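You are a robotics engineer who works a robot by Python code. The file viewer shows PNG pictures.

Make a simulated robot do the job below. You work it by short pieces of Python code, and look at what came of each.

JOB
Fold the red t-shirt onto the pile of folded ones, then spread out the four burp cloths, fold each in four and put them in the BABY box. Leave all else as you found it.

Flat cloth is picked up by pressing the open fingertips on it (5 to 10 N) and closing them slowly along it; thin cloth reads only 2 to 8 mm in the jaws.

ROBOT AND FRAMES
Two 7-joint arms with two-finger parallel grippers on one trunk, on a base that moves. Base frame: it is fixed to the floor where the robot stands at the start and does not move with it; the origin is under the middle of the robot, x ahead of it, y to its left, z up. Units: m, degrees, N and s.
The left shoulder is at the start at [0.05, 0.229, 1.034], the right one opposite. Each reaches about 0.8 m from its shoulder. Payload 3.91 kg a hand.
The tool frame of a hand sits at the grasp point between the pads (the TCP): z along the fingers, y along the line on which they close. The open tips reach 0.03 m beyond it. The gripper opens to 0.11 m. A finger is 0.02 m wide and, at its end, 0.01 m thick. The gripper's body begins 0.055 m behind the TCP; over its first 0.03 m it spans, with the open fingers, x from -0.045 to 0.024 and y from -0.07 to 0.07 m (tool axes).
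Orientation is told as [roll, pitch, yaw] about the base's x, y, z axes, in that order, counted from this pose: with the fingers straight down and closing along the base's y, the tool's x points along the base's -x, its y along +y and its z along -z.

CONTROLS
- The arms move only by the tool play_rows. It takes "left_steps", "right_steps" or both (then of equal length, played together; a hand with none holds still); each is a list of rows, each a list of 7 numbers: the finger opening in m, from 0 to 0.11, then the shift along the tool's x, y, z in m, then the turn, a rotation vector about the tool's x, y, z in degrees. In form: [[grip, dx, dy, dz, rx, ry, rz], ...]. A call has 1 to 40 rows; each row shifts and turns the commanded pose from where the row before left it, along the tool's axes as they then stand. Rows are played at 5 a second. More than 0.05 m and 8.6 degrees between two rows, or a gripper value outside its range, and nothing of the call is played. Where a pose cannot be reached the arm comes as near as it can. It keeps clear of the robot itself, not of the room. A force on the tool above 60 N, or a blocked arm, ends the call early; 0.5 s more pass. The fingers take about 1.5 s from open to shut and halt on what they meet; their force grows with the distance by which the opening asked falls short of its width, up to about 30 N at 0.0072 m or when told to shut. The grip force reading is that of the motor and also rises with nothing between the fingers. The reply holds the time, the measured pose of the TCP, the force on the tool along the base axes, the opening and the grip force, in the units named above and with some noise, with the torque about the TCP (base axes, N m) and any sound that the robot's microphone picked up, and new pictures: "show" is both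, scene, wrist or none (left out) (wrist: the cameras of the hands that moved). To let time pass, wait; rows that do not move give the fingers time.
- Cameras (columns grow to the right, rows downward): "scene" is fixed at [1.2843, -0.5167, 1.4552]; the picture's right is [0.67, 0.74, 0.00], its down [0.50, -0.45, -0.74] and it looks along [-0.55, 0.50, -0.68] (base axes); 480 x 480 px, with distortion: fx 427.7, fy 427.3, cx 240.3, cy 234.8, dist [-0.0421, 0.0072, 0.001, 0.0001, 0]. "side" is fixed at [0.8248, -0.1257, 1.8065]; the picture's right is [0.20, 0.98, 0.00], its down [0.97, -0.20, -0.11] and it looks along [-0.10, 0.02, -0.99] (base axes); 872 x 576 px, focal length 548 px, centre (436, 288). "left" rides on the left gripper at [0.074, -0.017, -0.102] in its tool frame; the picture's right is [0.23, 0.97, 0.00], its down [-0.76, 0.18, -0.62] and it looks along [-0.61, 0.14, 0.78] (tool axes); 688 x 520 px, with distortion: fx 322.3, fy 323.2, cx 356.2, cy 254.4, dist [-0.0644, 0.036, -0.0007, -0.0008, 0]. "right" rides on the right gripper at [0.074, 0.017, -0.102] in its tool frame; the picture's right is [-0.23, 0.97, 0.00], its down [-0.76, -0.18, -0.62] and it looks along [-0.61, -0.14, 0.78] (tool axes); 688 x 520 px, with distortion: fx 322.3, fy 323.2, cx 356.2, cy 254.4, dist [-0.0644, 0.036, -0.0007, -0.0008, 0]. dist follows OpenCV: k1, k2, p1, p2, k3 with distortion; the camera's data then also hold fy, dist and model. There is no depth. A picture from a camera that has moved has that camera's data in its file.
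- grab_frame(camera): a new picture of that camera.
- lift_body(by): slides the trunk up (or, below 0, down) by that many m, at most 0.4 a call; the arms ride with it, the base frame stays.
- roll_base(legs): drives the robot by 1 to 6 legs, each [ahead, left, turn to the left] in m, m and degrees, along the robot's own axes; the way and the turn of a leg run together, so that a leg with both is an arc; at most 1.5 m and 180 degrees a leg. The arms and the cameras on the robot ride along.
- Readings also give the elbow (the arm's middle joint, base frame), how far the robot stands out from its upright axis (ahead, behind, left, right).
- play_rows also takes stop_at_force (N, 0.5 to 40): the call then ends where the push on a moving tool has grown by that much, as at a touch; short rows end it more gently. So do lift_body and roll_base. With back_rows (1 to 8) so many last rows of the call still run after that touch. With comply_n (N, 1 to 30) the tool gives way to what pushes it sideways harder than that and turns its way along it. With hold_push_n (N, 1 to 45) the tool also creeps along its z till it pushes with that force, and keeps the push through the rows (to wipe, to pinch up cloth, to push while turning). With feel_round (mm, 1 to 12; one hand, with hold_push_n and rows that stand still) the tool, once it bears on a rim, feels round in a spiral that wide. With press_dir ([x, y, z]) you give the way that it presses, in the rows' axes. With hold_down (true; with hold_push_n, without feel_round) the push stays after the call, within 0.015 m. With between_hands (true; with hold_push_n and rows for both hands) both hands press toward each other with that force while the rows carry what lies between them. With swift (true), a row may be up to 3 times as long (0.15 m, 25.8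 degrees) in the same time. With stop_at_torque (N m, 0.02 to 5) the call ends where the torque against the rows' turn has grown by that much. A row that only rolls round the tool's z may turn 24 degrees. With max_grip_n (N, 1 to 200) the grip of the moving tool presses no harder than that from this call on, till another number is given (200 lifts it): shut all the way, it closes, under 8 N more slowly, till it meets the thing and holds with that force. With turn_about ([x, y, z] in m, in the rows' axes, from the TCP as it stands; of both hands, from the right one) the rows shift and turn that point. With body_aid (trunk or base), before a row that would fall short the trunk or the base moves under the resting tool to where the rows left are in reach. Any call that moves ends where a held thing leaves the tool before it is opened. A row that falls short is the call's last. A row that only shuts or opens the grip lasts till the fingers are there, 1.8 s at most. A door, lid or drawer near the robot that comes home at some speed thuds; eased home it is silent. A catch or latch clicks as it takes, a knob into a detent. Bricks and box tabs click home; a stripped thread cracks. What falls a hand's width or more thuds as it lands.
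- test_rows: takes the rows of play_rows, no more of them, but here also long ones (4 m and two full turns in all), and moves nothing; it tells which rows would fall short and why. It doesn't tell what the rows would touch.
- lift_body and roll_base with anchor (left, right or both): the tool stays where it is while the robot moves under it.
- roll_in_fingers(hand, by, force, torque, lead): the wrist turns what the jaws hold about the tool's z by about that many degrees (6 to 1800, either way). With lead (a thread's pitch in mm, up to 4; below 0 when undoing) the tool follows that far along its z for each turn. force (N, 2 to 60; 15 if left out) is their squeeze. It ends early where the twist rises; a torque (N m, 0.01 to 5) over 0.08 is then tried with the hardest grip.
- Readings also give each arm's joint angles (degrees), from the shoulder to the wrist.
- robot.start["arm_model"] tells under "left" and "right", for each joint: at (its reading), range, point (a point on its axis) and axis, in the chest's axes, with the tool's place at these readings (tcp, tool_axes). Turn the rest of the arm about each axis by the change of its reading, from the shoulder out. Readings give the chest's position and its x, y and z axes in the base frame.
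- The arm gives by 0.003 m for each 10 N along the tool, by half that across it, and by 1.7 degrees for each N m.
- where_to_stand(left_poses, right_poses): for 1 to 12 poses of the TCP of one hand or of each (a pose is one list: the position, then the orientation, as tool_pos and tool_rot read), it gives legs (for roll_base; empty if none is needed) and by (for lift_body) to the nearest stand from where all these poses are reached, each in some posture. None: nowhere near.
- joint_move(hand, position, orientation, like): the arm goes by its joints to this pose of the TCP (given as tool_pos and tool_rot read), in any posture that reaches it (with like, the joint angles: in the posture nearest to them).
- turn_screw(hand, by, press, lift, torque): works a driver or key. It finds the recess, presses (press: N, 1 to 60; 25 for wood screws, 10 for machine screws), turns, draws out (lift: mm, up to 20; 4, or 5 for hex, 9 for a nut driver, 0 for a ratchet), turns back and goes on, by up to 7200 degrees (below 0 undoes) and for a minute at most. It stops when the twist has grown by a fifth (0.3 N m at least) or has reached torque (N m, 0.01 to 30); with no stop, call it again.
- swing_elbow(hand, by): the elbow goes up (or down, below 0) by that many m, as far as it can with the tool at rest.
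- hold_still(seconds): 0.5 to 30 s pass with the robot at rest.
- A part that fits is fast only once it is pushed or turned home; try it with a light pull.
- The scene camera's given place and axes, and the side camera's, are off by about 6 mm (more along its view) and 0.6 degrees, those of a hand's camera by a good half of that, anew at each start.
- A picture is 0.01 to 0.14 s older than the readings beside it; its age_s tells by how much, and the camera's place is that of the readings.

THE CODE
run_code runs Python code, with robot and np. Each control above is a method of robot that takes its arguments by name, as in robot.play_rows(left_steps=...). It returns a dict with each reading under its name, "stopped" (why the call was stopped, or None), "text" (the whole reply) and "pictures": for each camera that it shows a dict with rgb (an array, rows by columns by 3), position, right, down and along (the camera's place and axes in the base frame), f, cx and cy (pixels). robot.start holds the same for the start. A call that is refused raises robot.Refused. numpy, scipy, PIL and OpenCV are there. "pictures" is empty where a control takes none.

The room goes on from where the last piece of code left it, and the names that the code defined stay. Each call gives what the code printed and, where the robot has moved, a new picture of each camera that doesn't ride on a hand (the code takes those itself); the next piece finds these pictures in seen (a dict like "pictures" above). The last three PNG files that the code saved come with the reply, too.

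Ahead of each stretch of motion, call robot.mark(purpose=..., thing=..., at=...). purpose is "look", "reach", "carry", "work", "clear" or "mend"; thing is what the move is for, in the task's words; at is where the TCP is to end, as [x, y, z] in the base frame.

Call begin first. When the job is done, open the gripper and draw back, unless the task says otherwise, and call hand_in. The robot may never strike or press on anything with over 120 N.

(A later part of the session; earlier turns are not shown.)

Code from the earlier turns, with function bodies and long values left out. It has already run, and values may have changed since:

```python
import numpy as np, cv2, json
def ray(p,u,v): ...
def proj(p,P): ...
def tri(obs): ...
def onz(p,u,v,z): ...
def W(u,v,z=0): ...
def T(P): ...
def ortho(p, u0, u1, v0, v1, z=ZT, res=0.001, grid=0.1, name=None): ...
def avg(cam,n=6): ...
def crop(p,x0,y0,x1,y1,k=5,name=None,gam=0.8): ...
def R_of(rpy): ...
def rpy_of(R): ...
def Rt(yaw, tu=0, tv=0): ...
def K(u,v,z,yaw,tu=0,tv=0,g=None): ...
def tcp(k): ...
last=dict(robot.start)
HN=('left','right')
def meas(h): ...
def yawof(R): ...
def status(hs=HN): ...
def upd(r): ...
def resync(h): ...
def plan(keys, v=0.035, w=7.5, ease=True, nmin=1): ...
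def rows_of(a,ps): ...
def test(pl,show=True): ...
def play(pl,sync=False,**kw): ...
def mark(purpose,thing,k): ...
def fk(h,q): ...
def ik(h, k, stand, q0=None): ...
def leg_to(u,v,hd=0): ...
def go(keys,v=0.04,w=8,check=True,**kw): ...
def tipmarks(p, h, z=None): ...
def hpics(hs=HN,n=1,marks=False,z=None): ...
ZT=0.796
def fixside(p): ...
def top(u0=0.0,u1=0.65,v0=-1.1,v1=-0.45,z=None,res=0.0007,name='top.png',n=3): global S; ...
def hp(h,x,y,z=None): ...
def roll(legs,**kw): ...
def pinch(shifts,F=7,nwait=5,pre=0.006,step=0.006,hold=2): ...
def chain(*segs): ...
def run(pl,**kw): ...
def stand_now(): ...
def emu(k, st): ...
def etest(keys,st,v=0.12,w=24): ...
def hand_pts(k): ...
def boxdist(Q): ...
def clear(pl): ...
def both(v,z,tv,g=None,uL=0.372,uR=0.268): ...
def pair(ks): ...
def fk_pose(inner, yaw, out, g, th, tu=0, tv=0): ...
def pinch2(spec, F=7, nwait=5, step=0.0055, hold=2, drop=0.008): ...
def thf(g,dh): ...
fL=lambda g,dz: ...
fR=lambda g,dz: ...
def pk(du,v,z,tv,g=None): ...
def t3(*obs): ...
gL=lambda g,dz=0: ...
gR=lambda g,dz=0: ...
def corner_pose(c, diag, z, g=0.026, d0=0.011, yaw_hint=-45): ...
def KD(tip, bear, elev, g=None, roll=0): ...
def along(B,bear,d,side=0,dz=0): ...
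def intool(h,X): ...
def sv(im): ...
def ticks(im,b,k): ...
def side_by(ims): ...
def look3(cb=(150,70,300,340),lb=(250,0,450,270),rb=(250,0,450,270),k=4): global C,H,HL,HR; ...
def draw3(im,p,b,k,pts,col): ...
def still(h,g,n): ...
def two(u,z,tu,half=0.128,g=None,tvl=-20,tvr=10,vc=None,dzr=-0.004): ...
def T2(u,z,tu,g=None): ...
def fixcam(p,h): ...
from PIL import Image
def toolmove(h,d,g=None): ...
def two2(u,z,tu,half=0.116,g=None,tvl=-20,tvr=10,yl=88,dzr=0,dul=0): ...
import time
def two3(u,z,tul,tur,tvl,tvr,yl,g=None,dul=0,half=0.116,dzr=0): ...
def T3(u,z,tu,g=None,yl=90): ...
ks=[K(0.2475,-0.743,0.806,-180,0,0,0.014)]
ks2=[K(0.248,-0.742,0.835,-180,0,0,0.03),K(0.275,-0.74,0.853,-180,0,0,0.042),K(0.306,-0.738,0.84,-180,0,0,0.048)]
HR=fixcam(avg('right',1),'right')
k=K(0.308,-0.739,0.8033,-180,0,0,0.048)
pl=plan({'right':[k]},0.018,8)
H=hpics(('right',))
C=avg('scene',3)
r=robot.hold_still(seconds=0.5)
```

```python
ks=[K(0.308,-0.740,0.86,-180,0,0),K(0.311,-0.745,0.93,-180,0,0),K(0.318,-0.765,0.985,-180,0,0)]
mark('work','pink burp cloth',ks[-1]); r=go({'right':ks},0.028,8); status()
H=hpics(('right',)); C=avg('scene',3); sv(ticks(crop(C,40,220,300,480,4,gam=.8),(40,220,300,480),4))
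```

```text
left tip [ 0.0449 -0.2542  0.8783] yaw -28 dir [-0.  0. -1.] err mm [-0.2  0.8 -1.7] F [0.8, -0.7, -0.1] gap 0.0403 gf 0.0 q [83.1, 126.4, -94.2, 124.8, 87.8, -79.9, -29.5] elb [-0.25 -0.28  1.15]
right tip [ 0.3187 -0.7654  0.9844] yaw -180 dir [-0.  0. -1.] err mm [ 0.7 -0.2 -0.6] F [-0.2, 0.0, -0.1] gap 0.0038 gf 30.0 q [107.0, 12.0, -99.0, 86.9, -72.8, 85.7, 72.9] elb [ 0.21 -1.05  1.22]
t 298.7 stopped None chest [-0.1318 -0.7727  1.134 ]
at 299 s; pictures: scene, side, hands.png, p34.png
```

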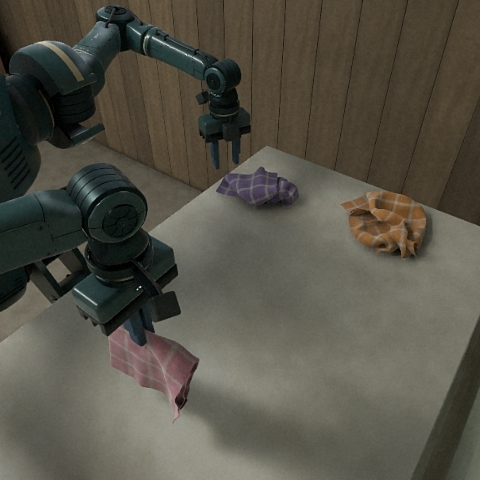

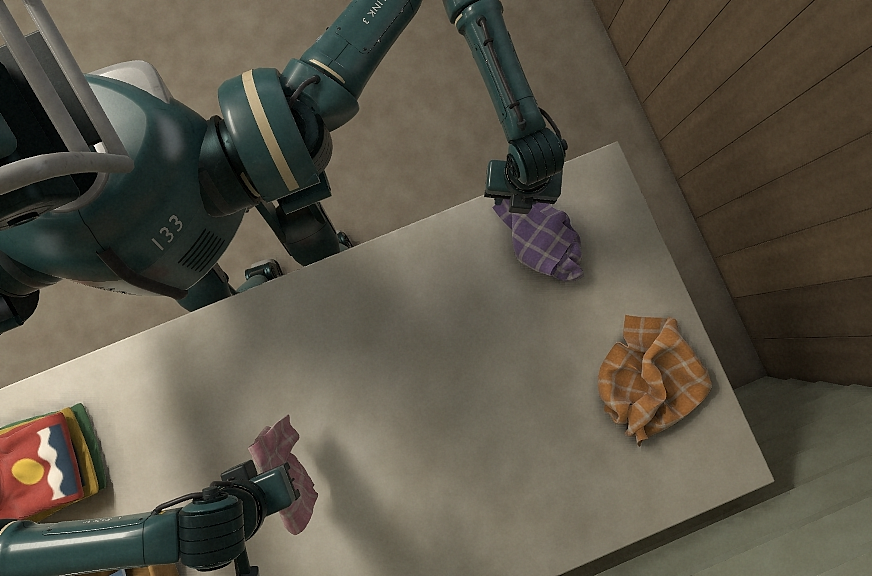

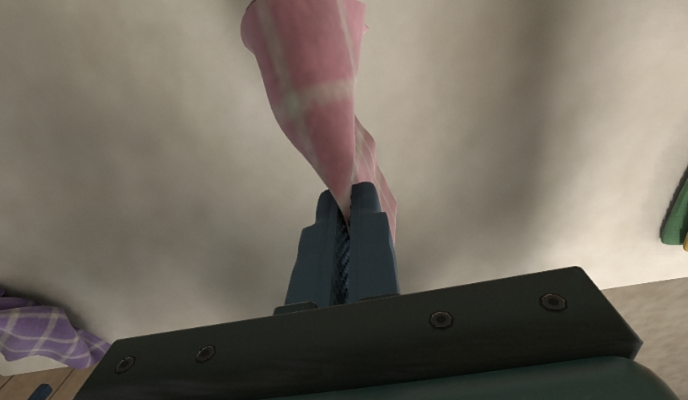

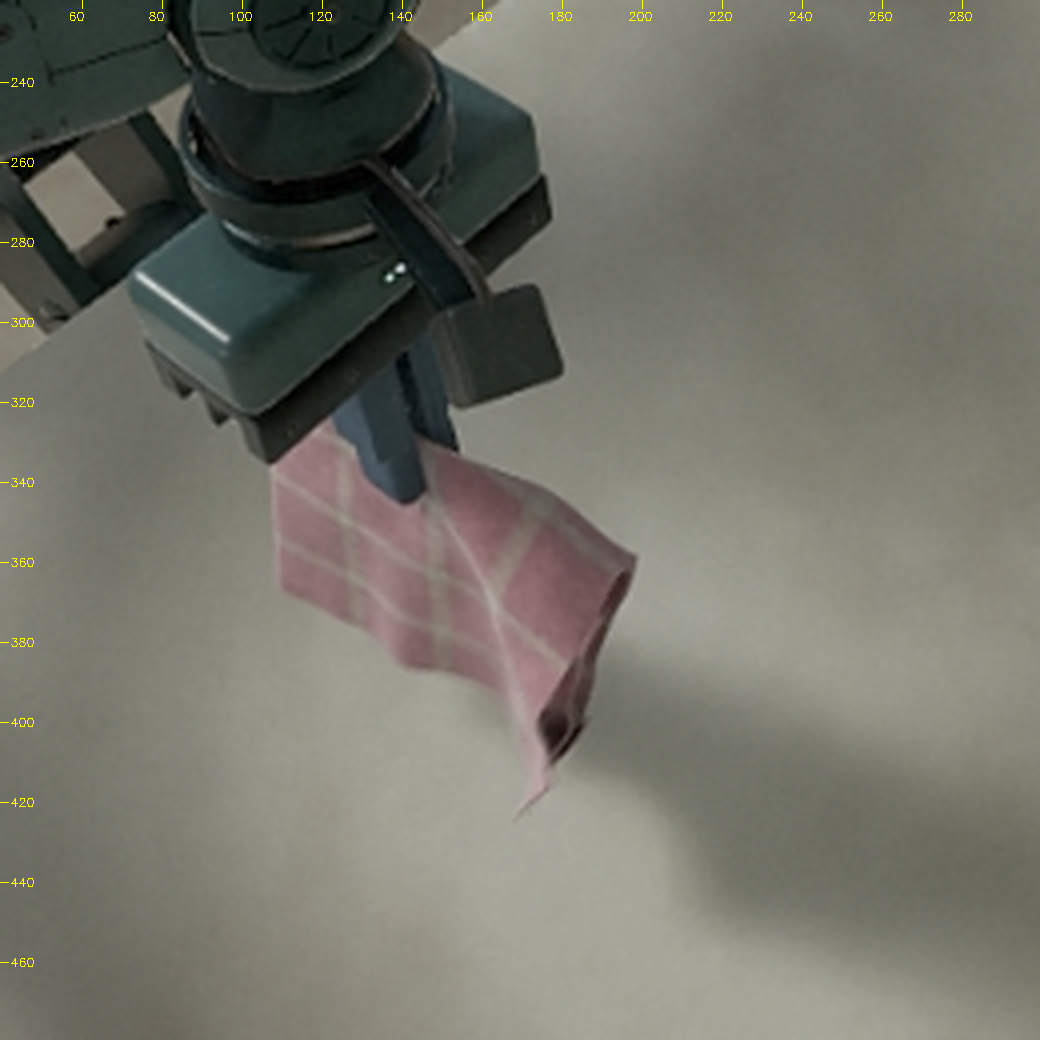

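```python
ks=[K(0.345,-0.87,1.03,-180,1,-3),K(0.41,-1.08,1.04,-180,2,-8),K(0.448,-1.235,1.025,-180,3,-12),K(0.45,-1.262,1.0,-180,3,-14)]
pl=plan({'right':ks},0.04,8); print(clear(pl))
mark('carry','pink burp cloth',ks[-1]); r=run(pl); status()
time.sleep(1.0)
H=hpics(('right',)); sv(ticks(crop(H['right'],100,0,600,330,3,gam=.8),(100,0,600,330),3))
```

```text
{'right': (np.float64(0.156), np.float64(0.267))}
left tip [ 0.0447 -0.2542  0.8783] yaw -28 dir [-0.  0. -1.] err mm [-0.4  0.7 -1.7] F [0.6, -0.6, 0.2] gap 0.0403 gf 0.3 q [83.1, 126.4, -94.2, 124.8, 87.8, -79.9, -29.5] elb [-0.25 -0.28  1.15]
right tip [ 0.4484 -1.2635  1.0003] yaw -180 dir [ 0.05 -0.24 -0.97] err mm [-1.3 -1.7  0.3] F [-0.5, 0.3, -0.6] gap 0.0038 gf 29.8 q [106.6, 46.6, -107.1, 52.2, -92.1, 91.2, 3.7] elb [ 0.14 -1.21  1.19]
t 303.1 stopped None chest [-0.1319 -0.7727  1.134 ]
at 304 s; pictures: scene, side, hands.png, p35.png
```

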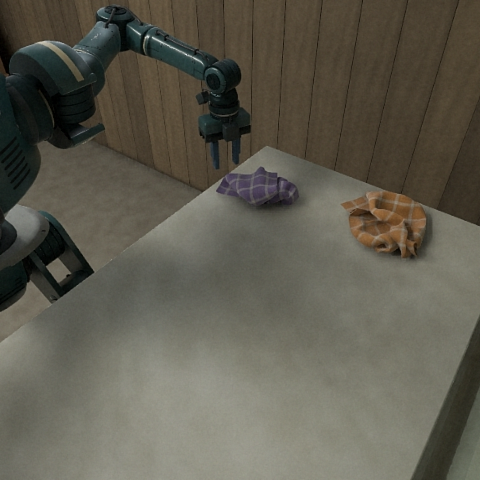

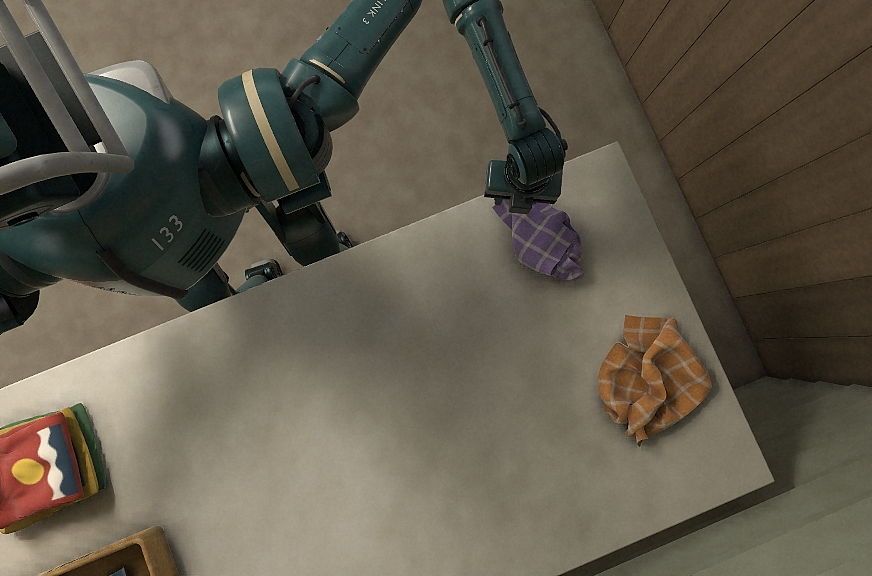

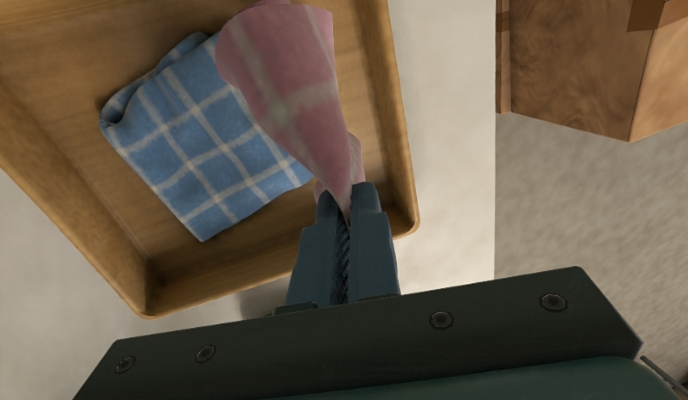

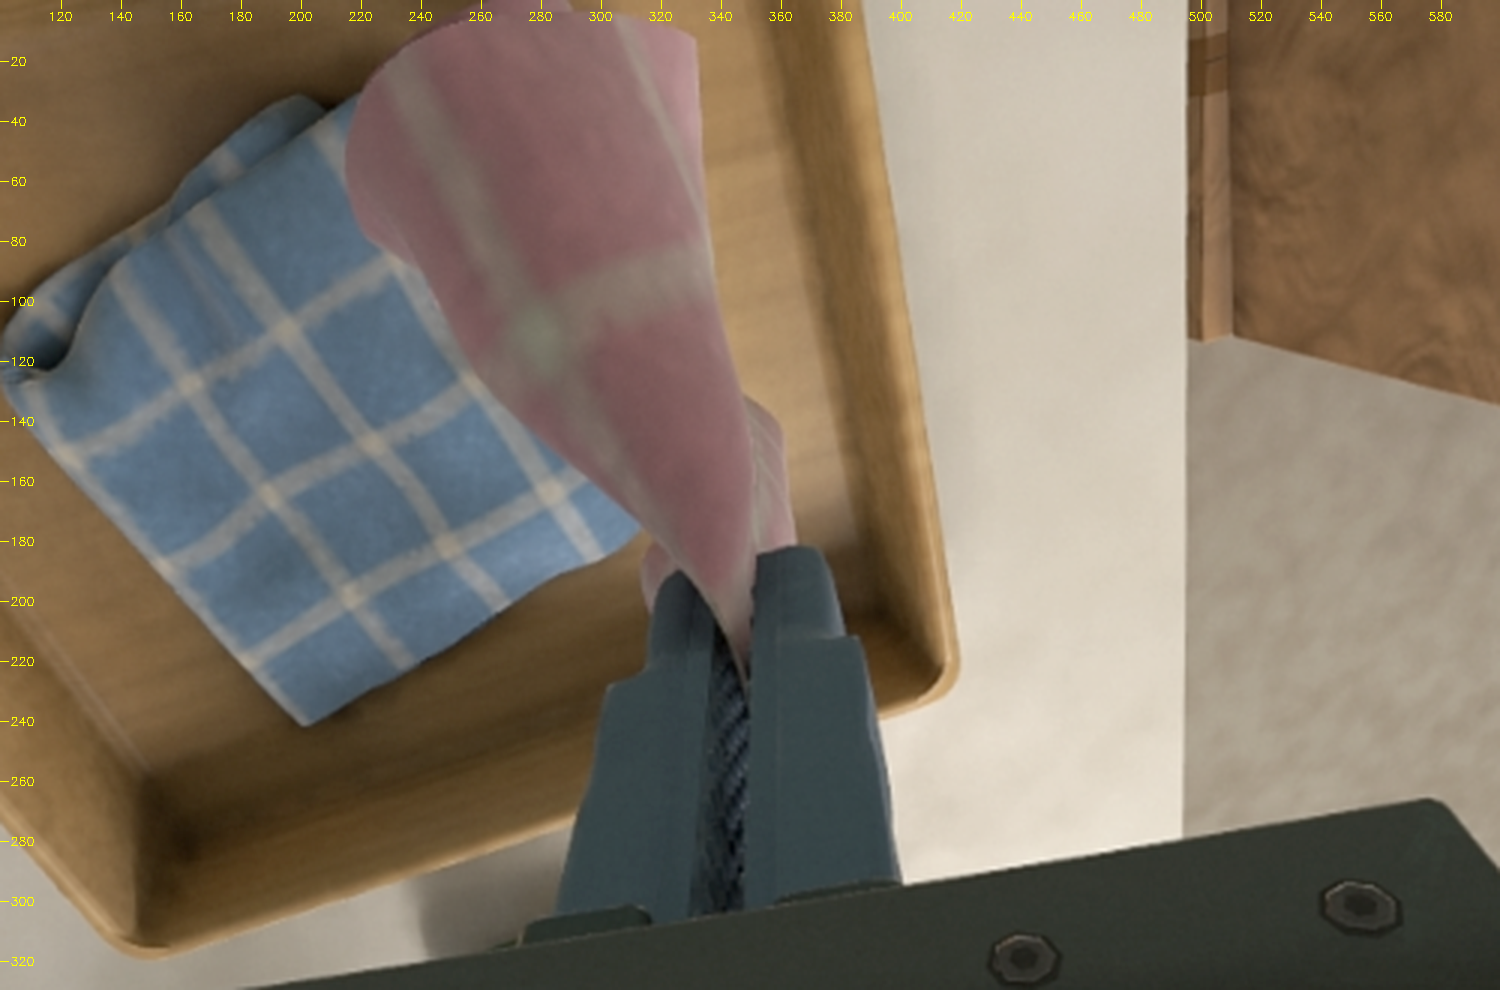

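```python
ks=[K(.45,-1.254,.958,-180,3,-17),K(.45,-1.223,.928,-180,3,-20),K(.45,-1.177,.881,-180,2,-20),K(.45,-1.13,.834,-180,1,-20)]
pl=plan({'right':ks},0.024,8); print(clear(pl))
mark('carry','pink burp cloth',ks[-1]); r=run(pl); status()
H=hpics(('right',)); sv(ticks(crop(H['right'],150,0,688,330,3,gam=.8),(150,0,688,330),3))
```

```text
{'right': (np.float64(0.03), np.float64(0.093))}
left tip [ 0.0449 -0.2543  0.8782] yaw -28 dir [-0.  0. -1.] err mm [-0.2  0.7 -1.8] F [0.7, -0.3, -0.1] gap 0.0403 gf 0.0 q [83.1, 126.4, -94.2, 124.8, 87.8, -79.9, -29.5] elb [-0.25 -0.28  1.15]
right tip [ 0.4481 -1.1308  0.8336] yaw -180 dir [ 0.01 -0.34 -0.94] err mm [-1.7 -1.1 -0.4] F [-0.8, -0.1, 0.1] gap 0.0038 gf 30.3 q [91.7, 35.3, -112.8, 64.1, -97.3, 80.3, 31.2] elb [ 0.18 -1.17  1.13]
t 307.3 stopped None chest [-0.1318 -0.7727  1.134 ]
at 307 s; pictures: scene, side, hands.png, p36.png
```

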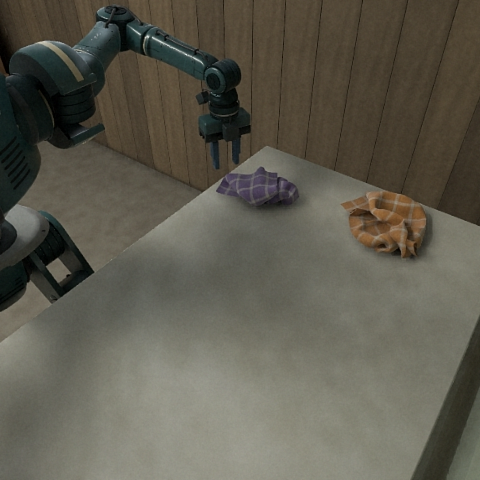

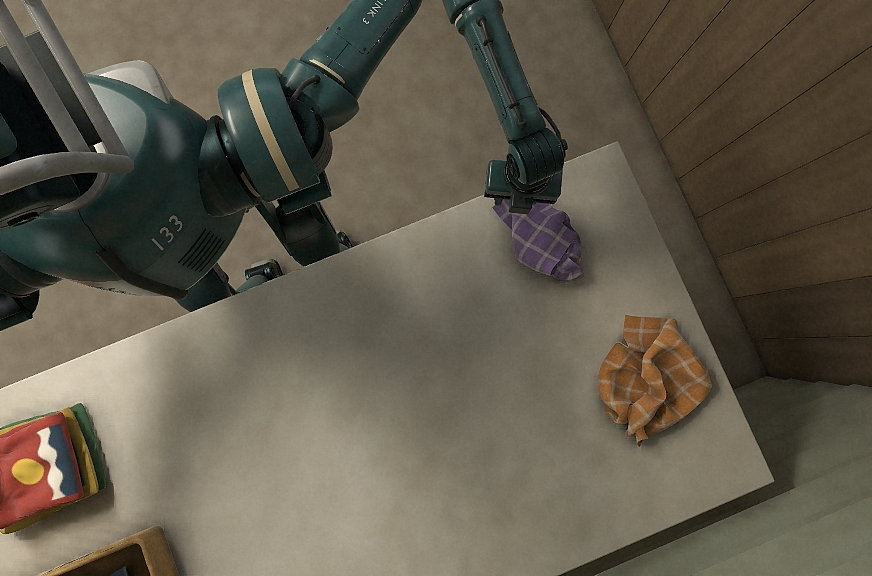

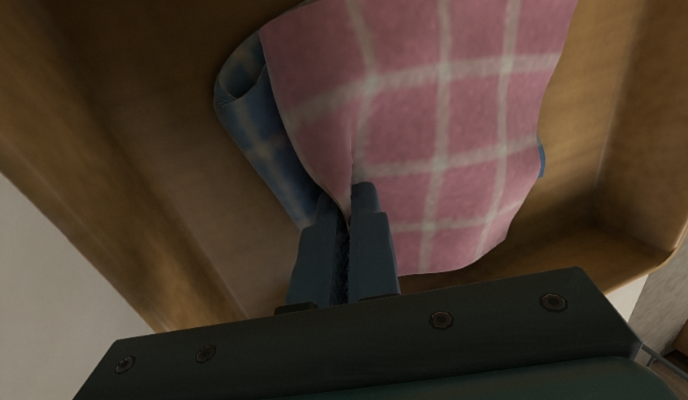

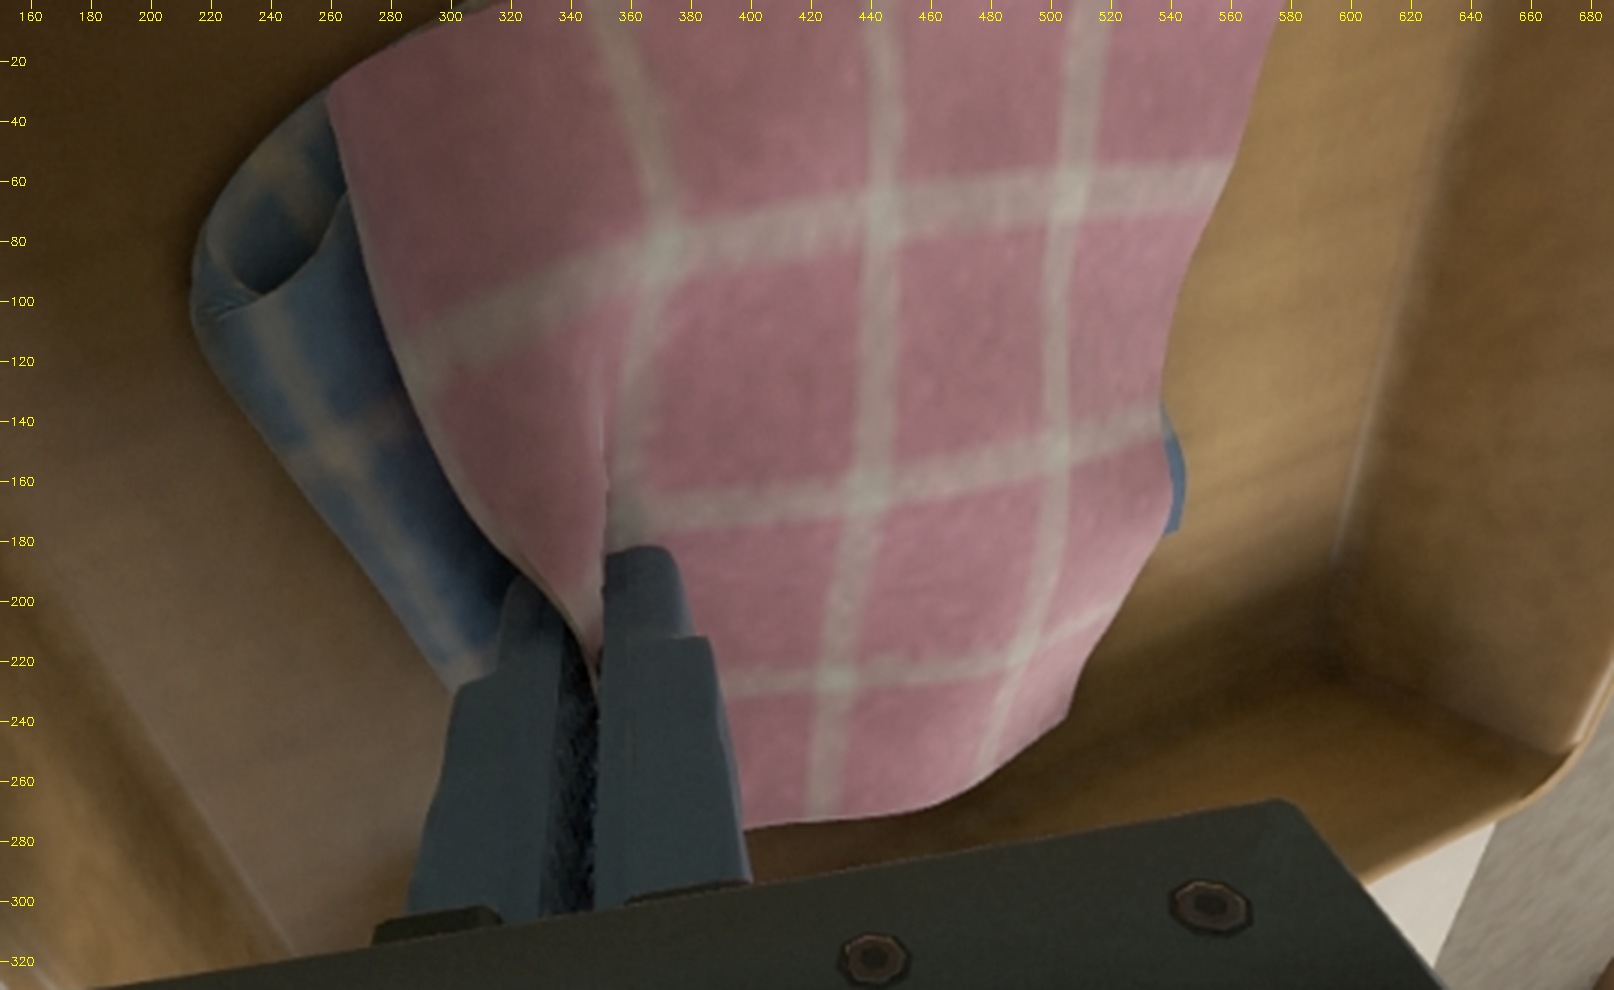

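```python
rel=[K(.45,-1.119,.833,-180,1,-20,0.028)]
up=[K(.45,-1.104,.843,-180,1,-19,0.03),K(.448,-1.10,.89,-176,2,-16,0.034),K(.44,-1.09,.96,-150,4,-12,0.036),K(0.43,-1.07,1.01,-115,5,-8,0.036)]
pl=chain(({'right':rel},0.006,8,False),({'right':up},0.03,8,True)); print(clear(pl))
mark('clear','pink burp cloth',up[-1]); r=run(pl); status()
H={h:fixcam(avg(h,2),h) for h in HN}
Image.fromarray(H['right']['rgb']).resize((1376,1040),Image.LANCZOS).save('r.png')
for nm,p in dict(c=(450,50),e1=(320,125),e1m=(400,76),e2=(487,150),e2b=(507,190),flap1=(395,135),flap2=(432,163),flap3=(465,210),loop=(378,96)).items(): print(nm,np.round(hp('left',*p,ZT+0.002),4))
print('edge',[np.round(hp('left',*p,ZT),4) for p in [(300,78),(400,43)]])
ortho(H['left'],-0.02,0.16,-0.30,-0.10,ZT+0.002,0.0002,0.02,'o.png')
```

```text
{'right': (np.float64(0.016), np.float64(0.092))}
left tip [ 0.0448 -0.2542  0.8781] yaw -28 dir [-0.  0. -1.] err mm [-0.3  0.8 -1.9] F [0.7, 0.1, 0.0] gap 0.0403 gf 0.2 q [83.1, 126.3, -94.4, 124.8, 87.6, -79.7, -29.5] elb [-0.25 -0.28  1.15]
right tip [ 0.4288 -1.0706  1.0091] yaw -116 dir [ 0.09 -0.14 -0.99] err mm [-1.  -0.8 -0.9] F [-0.2, 0.0, 0.0] gap 0.035 gf 0.0 q [108.5, 41.7, -103.0, 77.4, -86.1, 92.9, -30.7] elb [ 0.15 -1.19  1.21]
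t 310.6 stopped None chest [-0.1319 -0.7723  1.1352]
c [ 0.0045 -0.1908  0.798 ]
e1 [ 0.0255 -0.2756  0.798 ]
e1m [ 0.0105 -0.2208  0.798 ]
e2 [ 0.0693 -0.1717  0.798 ]
e2b [ 0.1036 -0.1578  0.798 ]
flap1 [ 0.044  -0.2303  0.798 ]
flap2 [ 0.0693 -0.2091  0.798 ]
flap3 [ 0.113 -0.189  0.798]
loop [ 0.018  -0.2358  0.798 ]
edge [array([-0.0034, -0.2787,  0.796 ]), array([-0.0057, -0.2176,  0.796 ])]
at 311 s; pictures: scene, side, r.png, o.png
```

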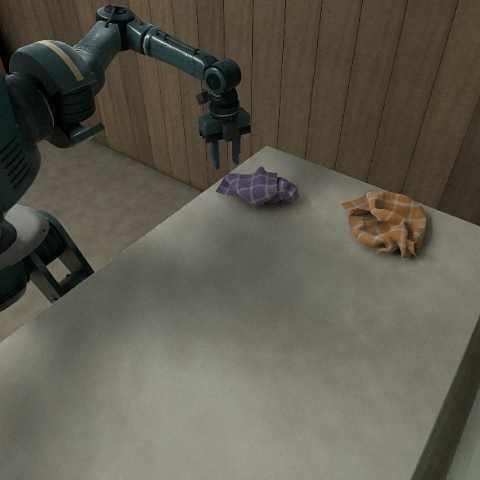

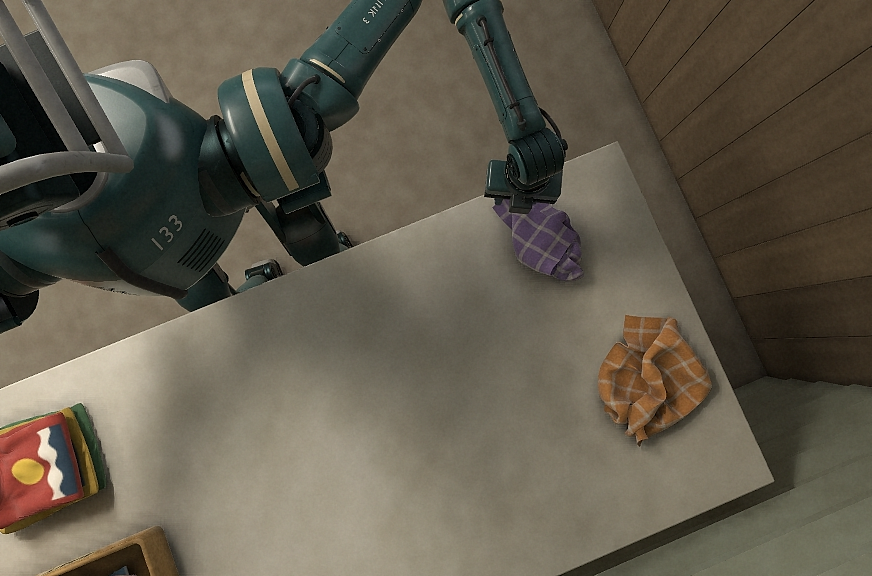

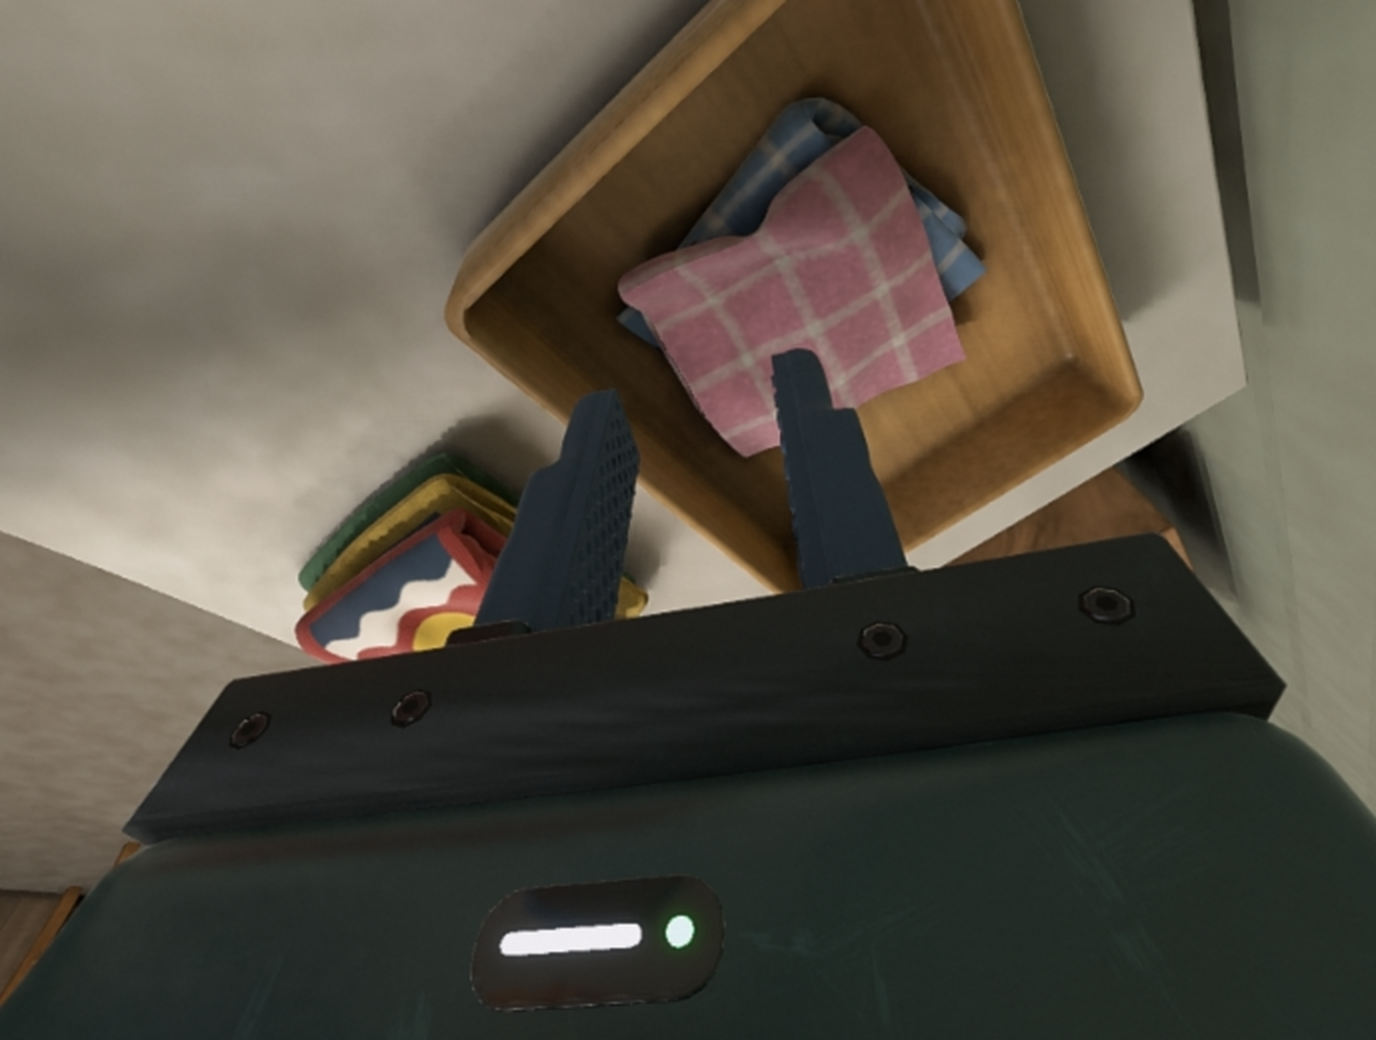

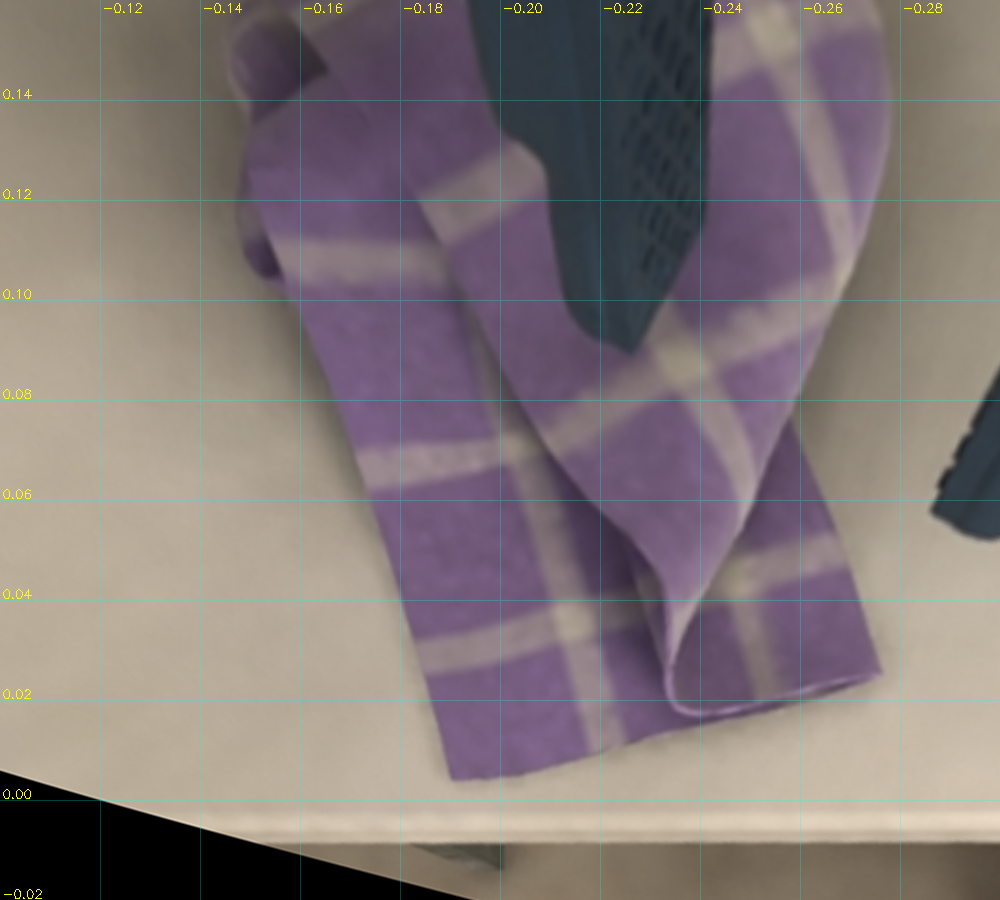

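```python
ortho(H['right'],0.3,0.62,-1.37,-1.0,0.828,0.0004,0.05,'box.png')
HL0=H['left']
ks=[K(0.04,-0.222,0.868,-58,0,0,0.04),K(0.037,-0.200,0.838,-86,0,0,0.04)]
mark('reach','purple burp cloth',ks[-1]); r=go({'left':ks},0.03,8); status()
H['left']=fixcam(avg('left',2),'left')
p=dict(H['left']); p['rgb']=tipmarks(H['left'],'left')
sv(ticks(crop(p,200,0,560,330,4,gam=.8),(200,0,560,330),4))
```

```text
left tip [ 0.0377 -0.1989  0.8354] yaw -86 dir [-0. -0. -1.] err mm [ 0.5  1.2 -2.6] F [0.5, -0.2, -0.2] gap 0.0403 gf 0.2 q [82.8, 123.6, -102.1, 112.1, 86.9, -71.9, -97.8] elb [-0.24 -0.28  1.15]
right tip [ 0.4292 -1.0708  1.0091] yaw -116 dir [ 0.09 -0.14 -0.99] err mm [-0.7 -0.9 -0.9] F [-0.2, 0.1, -0.4] gap 0.035 gf 0.1 q [108.4, 41.7, -103.0, 77.3, -86.1, 92.8, -30.7] elb [ 0.15 -1.19  1.21]
t 312.9 stopped None chest [-0.1318 -0.7725  1.1357]
at 313 s; pictures: scene, side, box.png, p37.png
```

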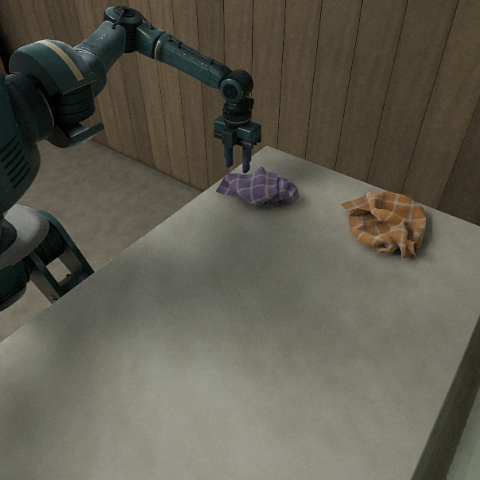

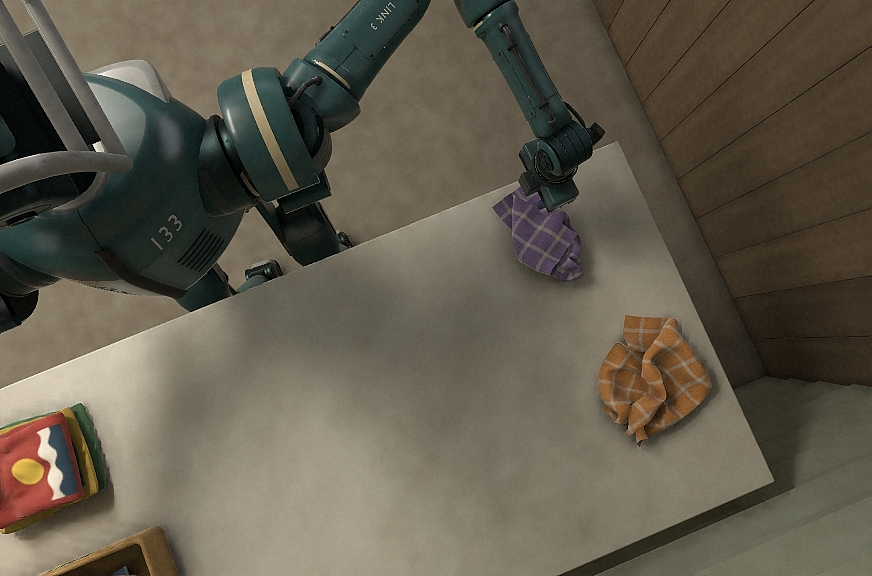

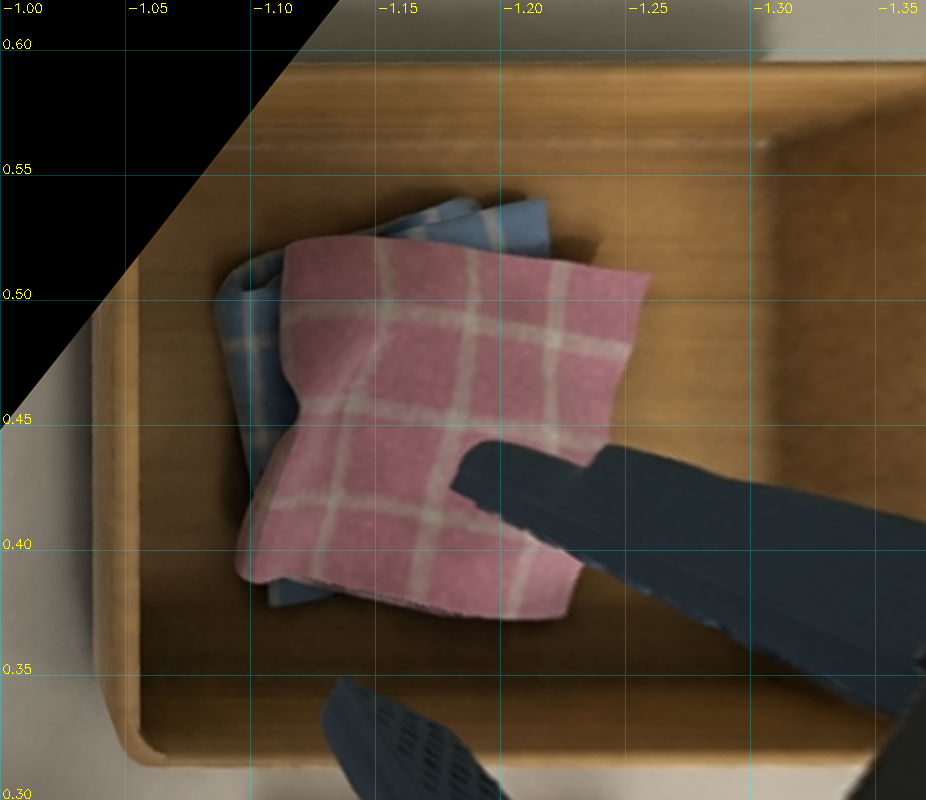

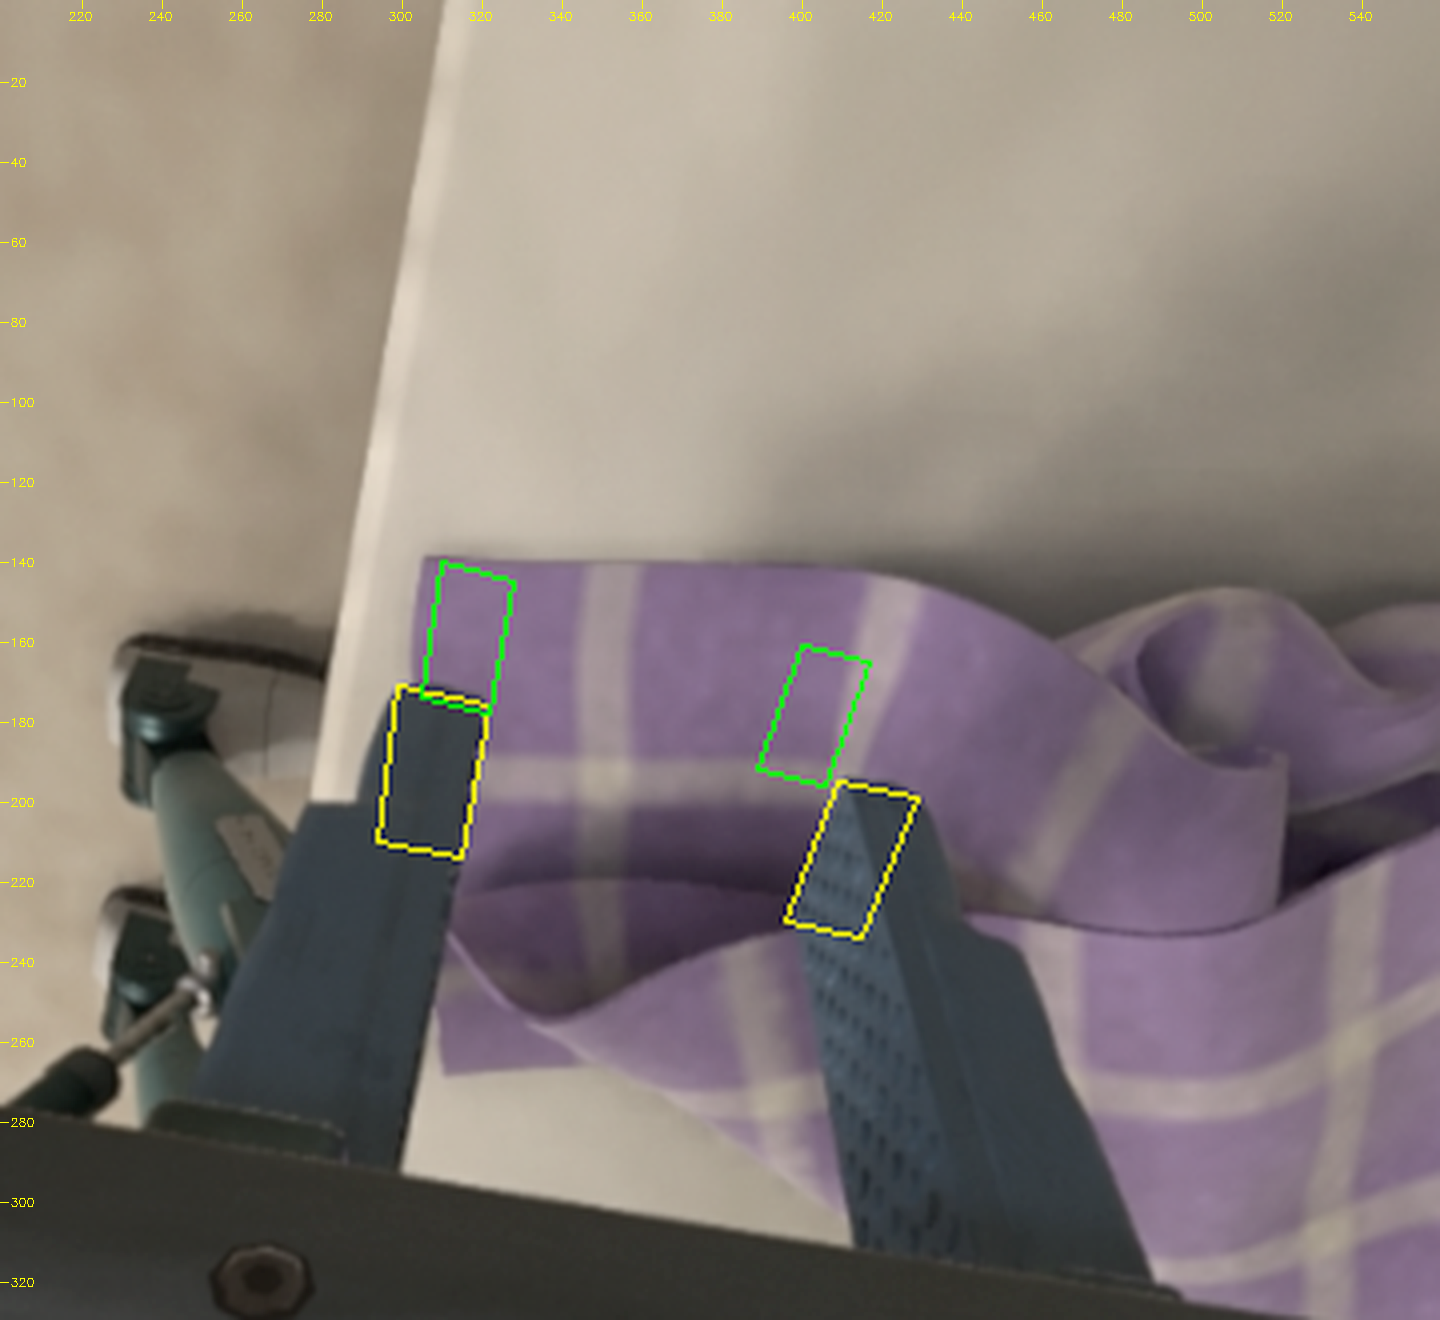

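```python
print('flap',t3((HL0,431,164),(H['left'],456,229)),'corner',t3((HL0,450,50),(H['left'],306,138.5)),'stripe2 edge',t3((HL0,485,145),(H['left'],424,144)))
print(np.round(hp('left',306,138.5,ZT+0.002),4))
```

```text
flap (array([ 0.0812, -0.2089,  0.812 ]), np.float64(0.0163)) corner (array([ 0.0048, -0.1904,  0.7961]), np.float64(0.0)) stripe2 edge (array([ 0.0647, -0.1737,  0.8003]), np.float64(0.0002))
[ 0.0049 -0.1897  0.798 ]
at 313 s; pictures: none, as the robot has not moved
```

```python
print('flap',t3((HL0,431,164),(H['left'],387,235)))
k=K(0.0375,-0.198,0.808,-84,0,0,0.04)
mark('reach','purple burp cloth',k); go({'left':[k]},0.016,8)
r=pinch({'left':0},F=8); status()
H['left']=fixcam(avg('left',2),'left'); sv(ticks(crop(H['left'],200,50,560,330,3,gam=.8),(200,50,560,330),3))
```

```text
flap (array([ 0.0558, -0.2141,  0.8308]), np.float64(0.001))
left tip [ 0.038  -0.1972  0.8001] yaw -84 dir [ 0.  0. -1.] err mm [-0.1 -0.1  3. ] F [-0.5, -0.6, 10.0] gap 0.0027 gf 30.1 q [81.8, 120.8, -108.5, 109.5, 85.2, -64.5, -95.1] elb [-0.22 -0.27  1.15]
right tip [ 0.4289 -1.0716  1.0091] yaw -116 dir [ 0.09 -0.14 -0.99] err mm [-0.7 -1.8 -0.9] F [-0.3, 0.0, -0.5] gap 0.035 gf 0.0 q [108.4, 41.6, -103.0, 77.3, -86.1, 92.8, -30.7] elb [ 0.15 -1.19  1.21]
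t 318.6 stopped None chest [-0.1322 -0.7735  1.1357]
at 319 s; pictures: scene, side, p38.png
```

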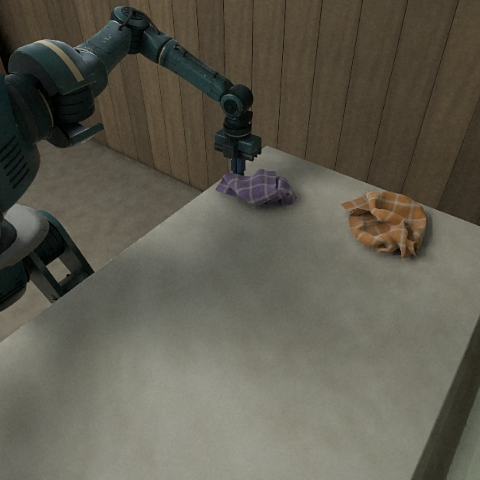

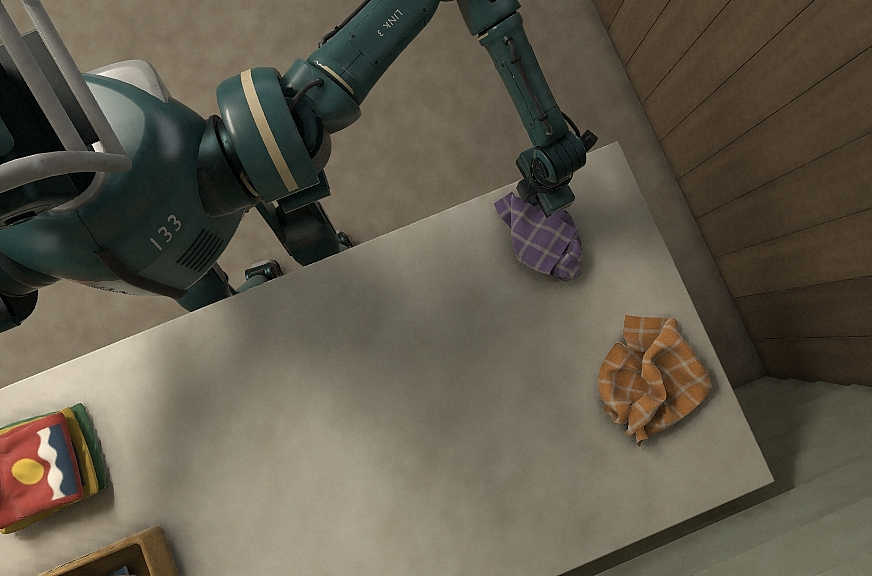

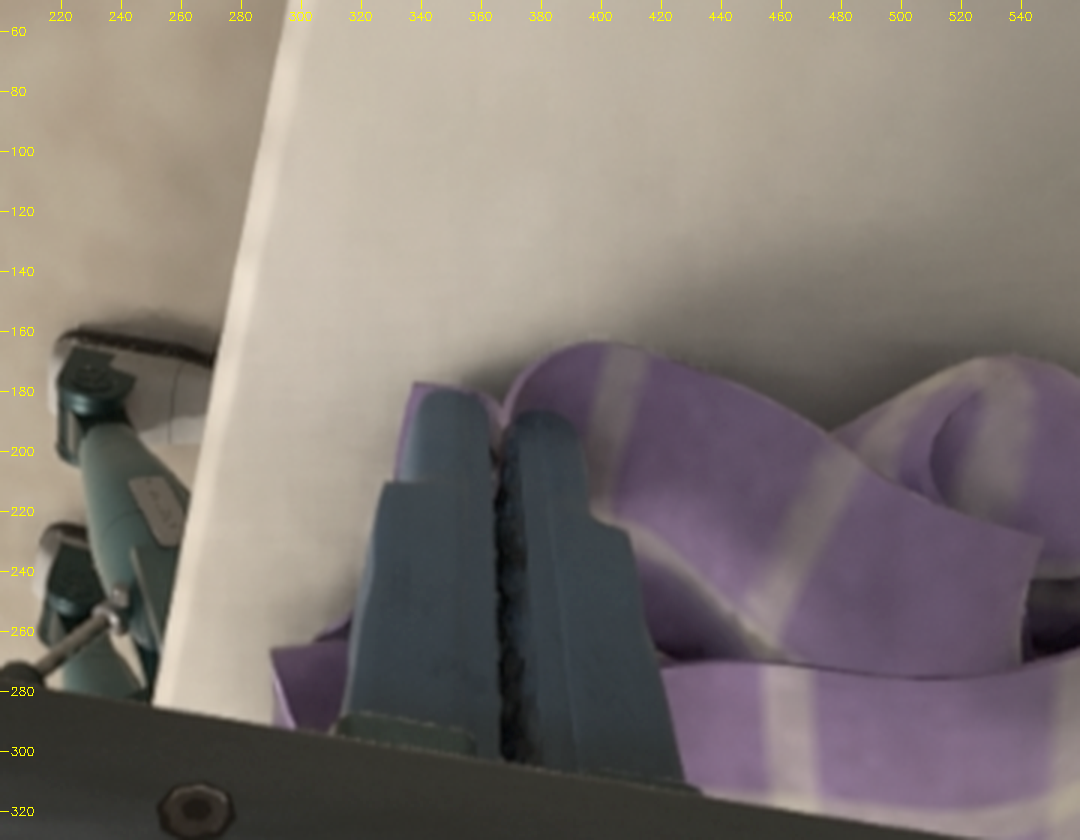

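```python
L=[K(0.046,-0.20,0.85,-84,1,0),K(0.10,-0.25,1.0,-82,6,8),K(0.20,-0.40,1.17,-80,14,10),K(0.32,-0.60,1.245,-78,22,3)]
R=[KD((0.425,-1.055,1.025),72,-82),KD((0.39,-0.97,1.06),80,-58),KD((0.34,-0.86,1.09),78,-30),KD((0.30,-0.745,1.10),76,-6,g=0.03)]
pl=plan({'left':L,'right':R},0.037,8); print(len(pl['left']),clear(pl)); t=test(pl)
if 'every row is in reach' in t['text']:
    mark('work','purple burp cloth',L[-1]); r=play(pl); status()
    time.sleep(2.0)
    look3(cb=(130,40,330,380),lb=(230,0,480,320),rb=(200,0,500,320),k=3)
```

```text
22 {'left': (np.float64(0.573), np.float64(0.097)), 'right': (np.float64(0.151), np.float64(0.268))}
TEST every row is in reach
left tip [ 0.3189 -0.601   1.2439] yaw -79 dir [ 0.37  0.05 -0.93] err mm [-0.9 -1.2 -1.1] F [0.3, -1.8, -1.0] gap 0.0027 gf 30.5 q [-28.1, 146.7, 65.2, 92.1, 120.9, -91.0, -27.7] elb [ 0.05 -0.39  1.37]
right tip [ 0.3007 -0.7448  1.0989] yaw -104 dir [ 0.25  0.96 -0.11] err mm [ 0.7  0.3 -1.1] F [2.4, -1.3, 1.5] gap 0.0319 gf 0.0 q [83.4, 51.6, -84.9, 121.9, -59.4, 9.8, -34.4] elb [ 0.13 -1.23  1.11]
t 324.0 stopped None chest [-0.1317 -0.7727  1.1353]
at 327 s; pictures: scene, side
```

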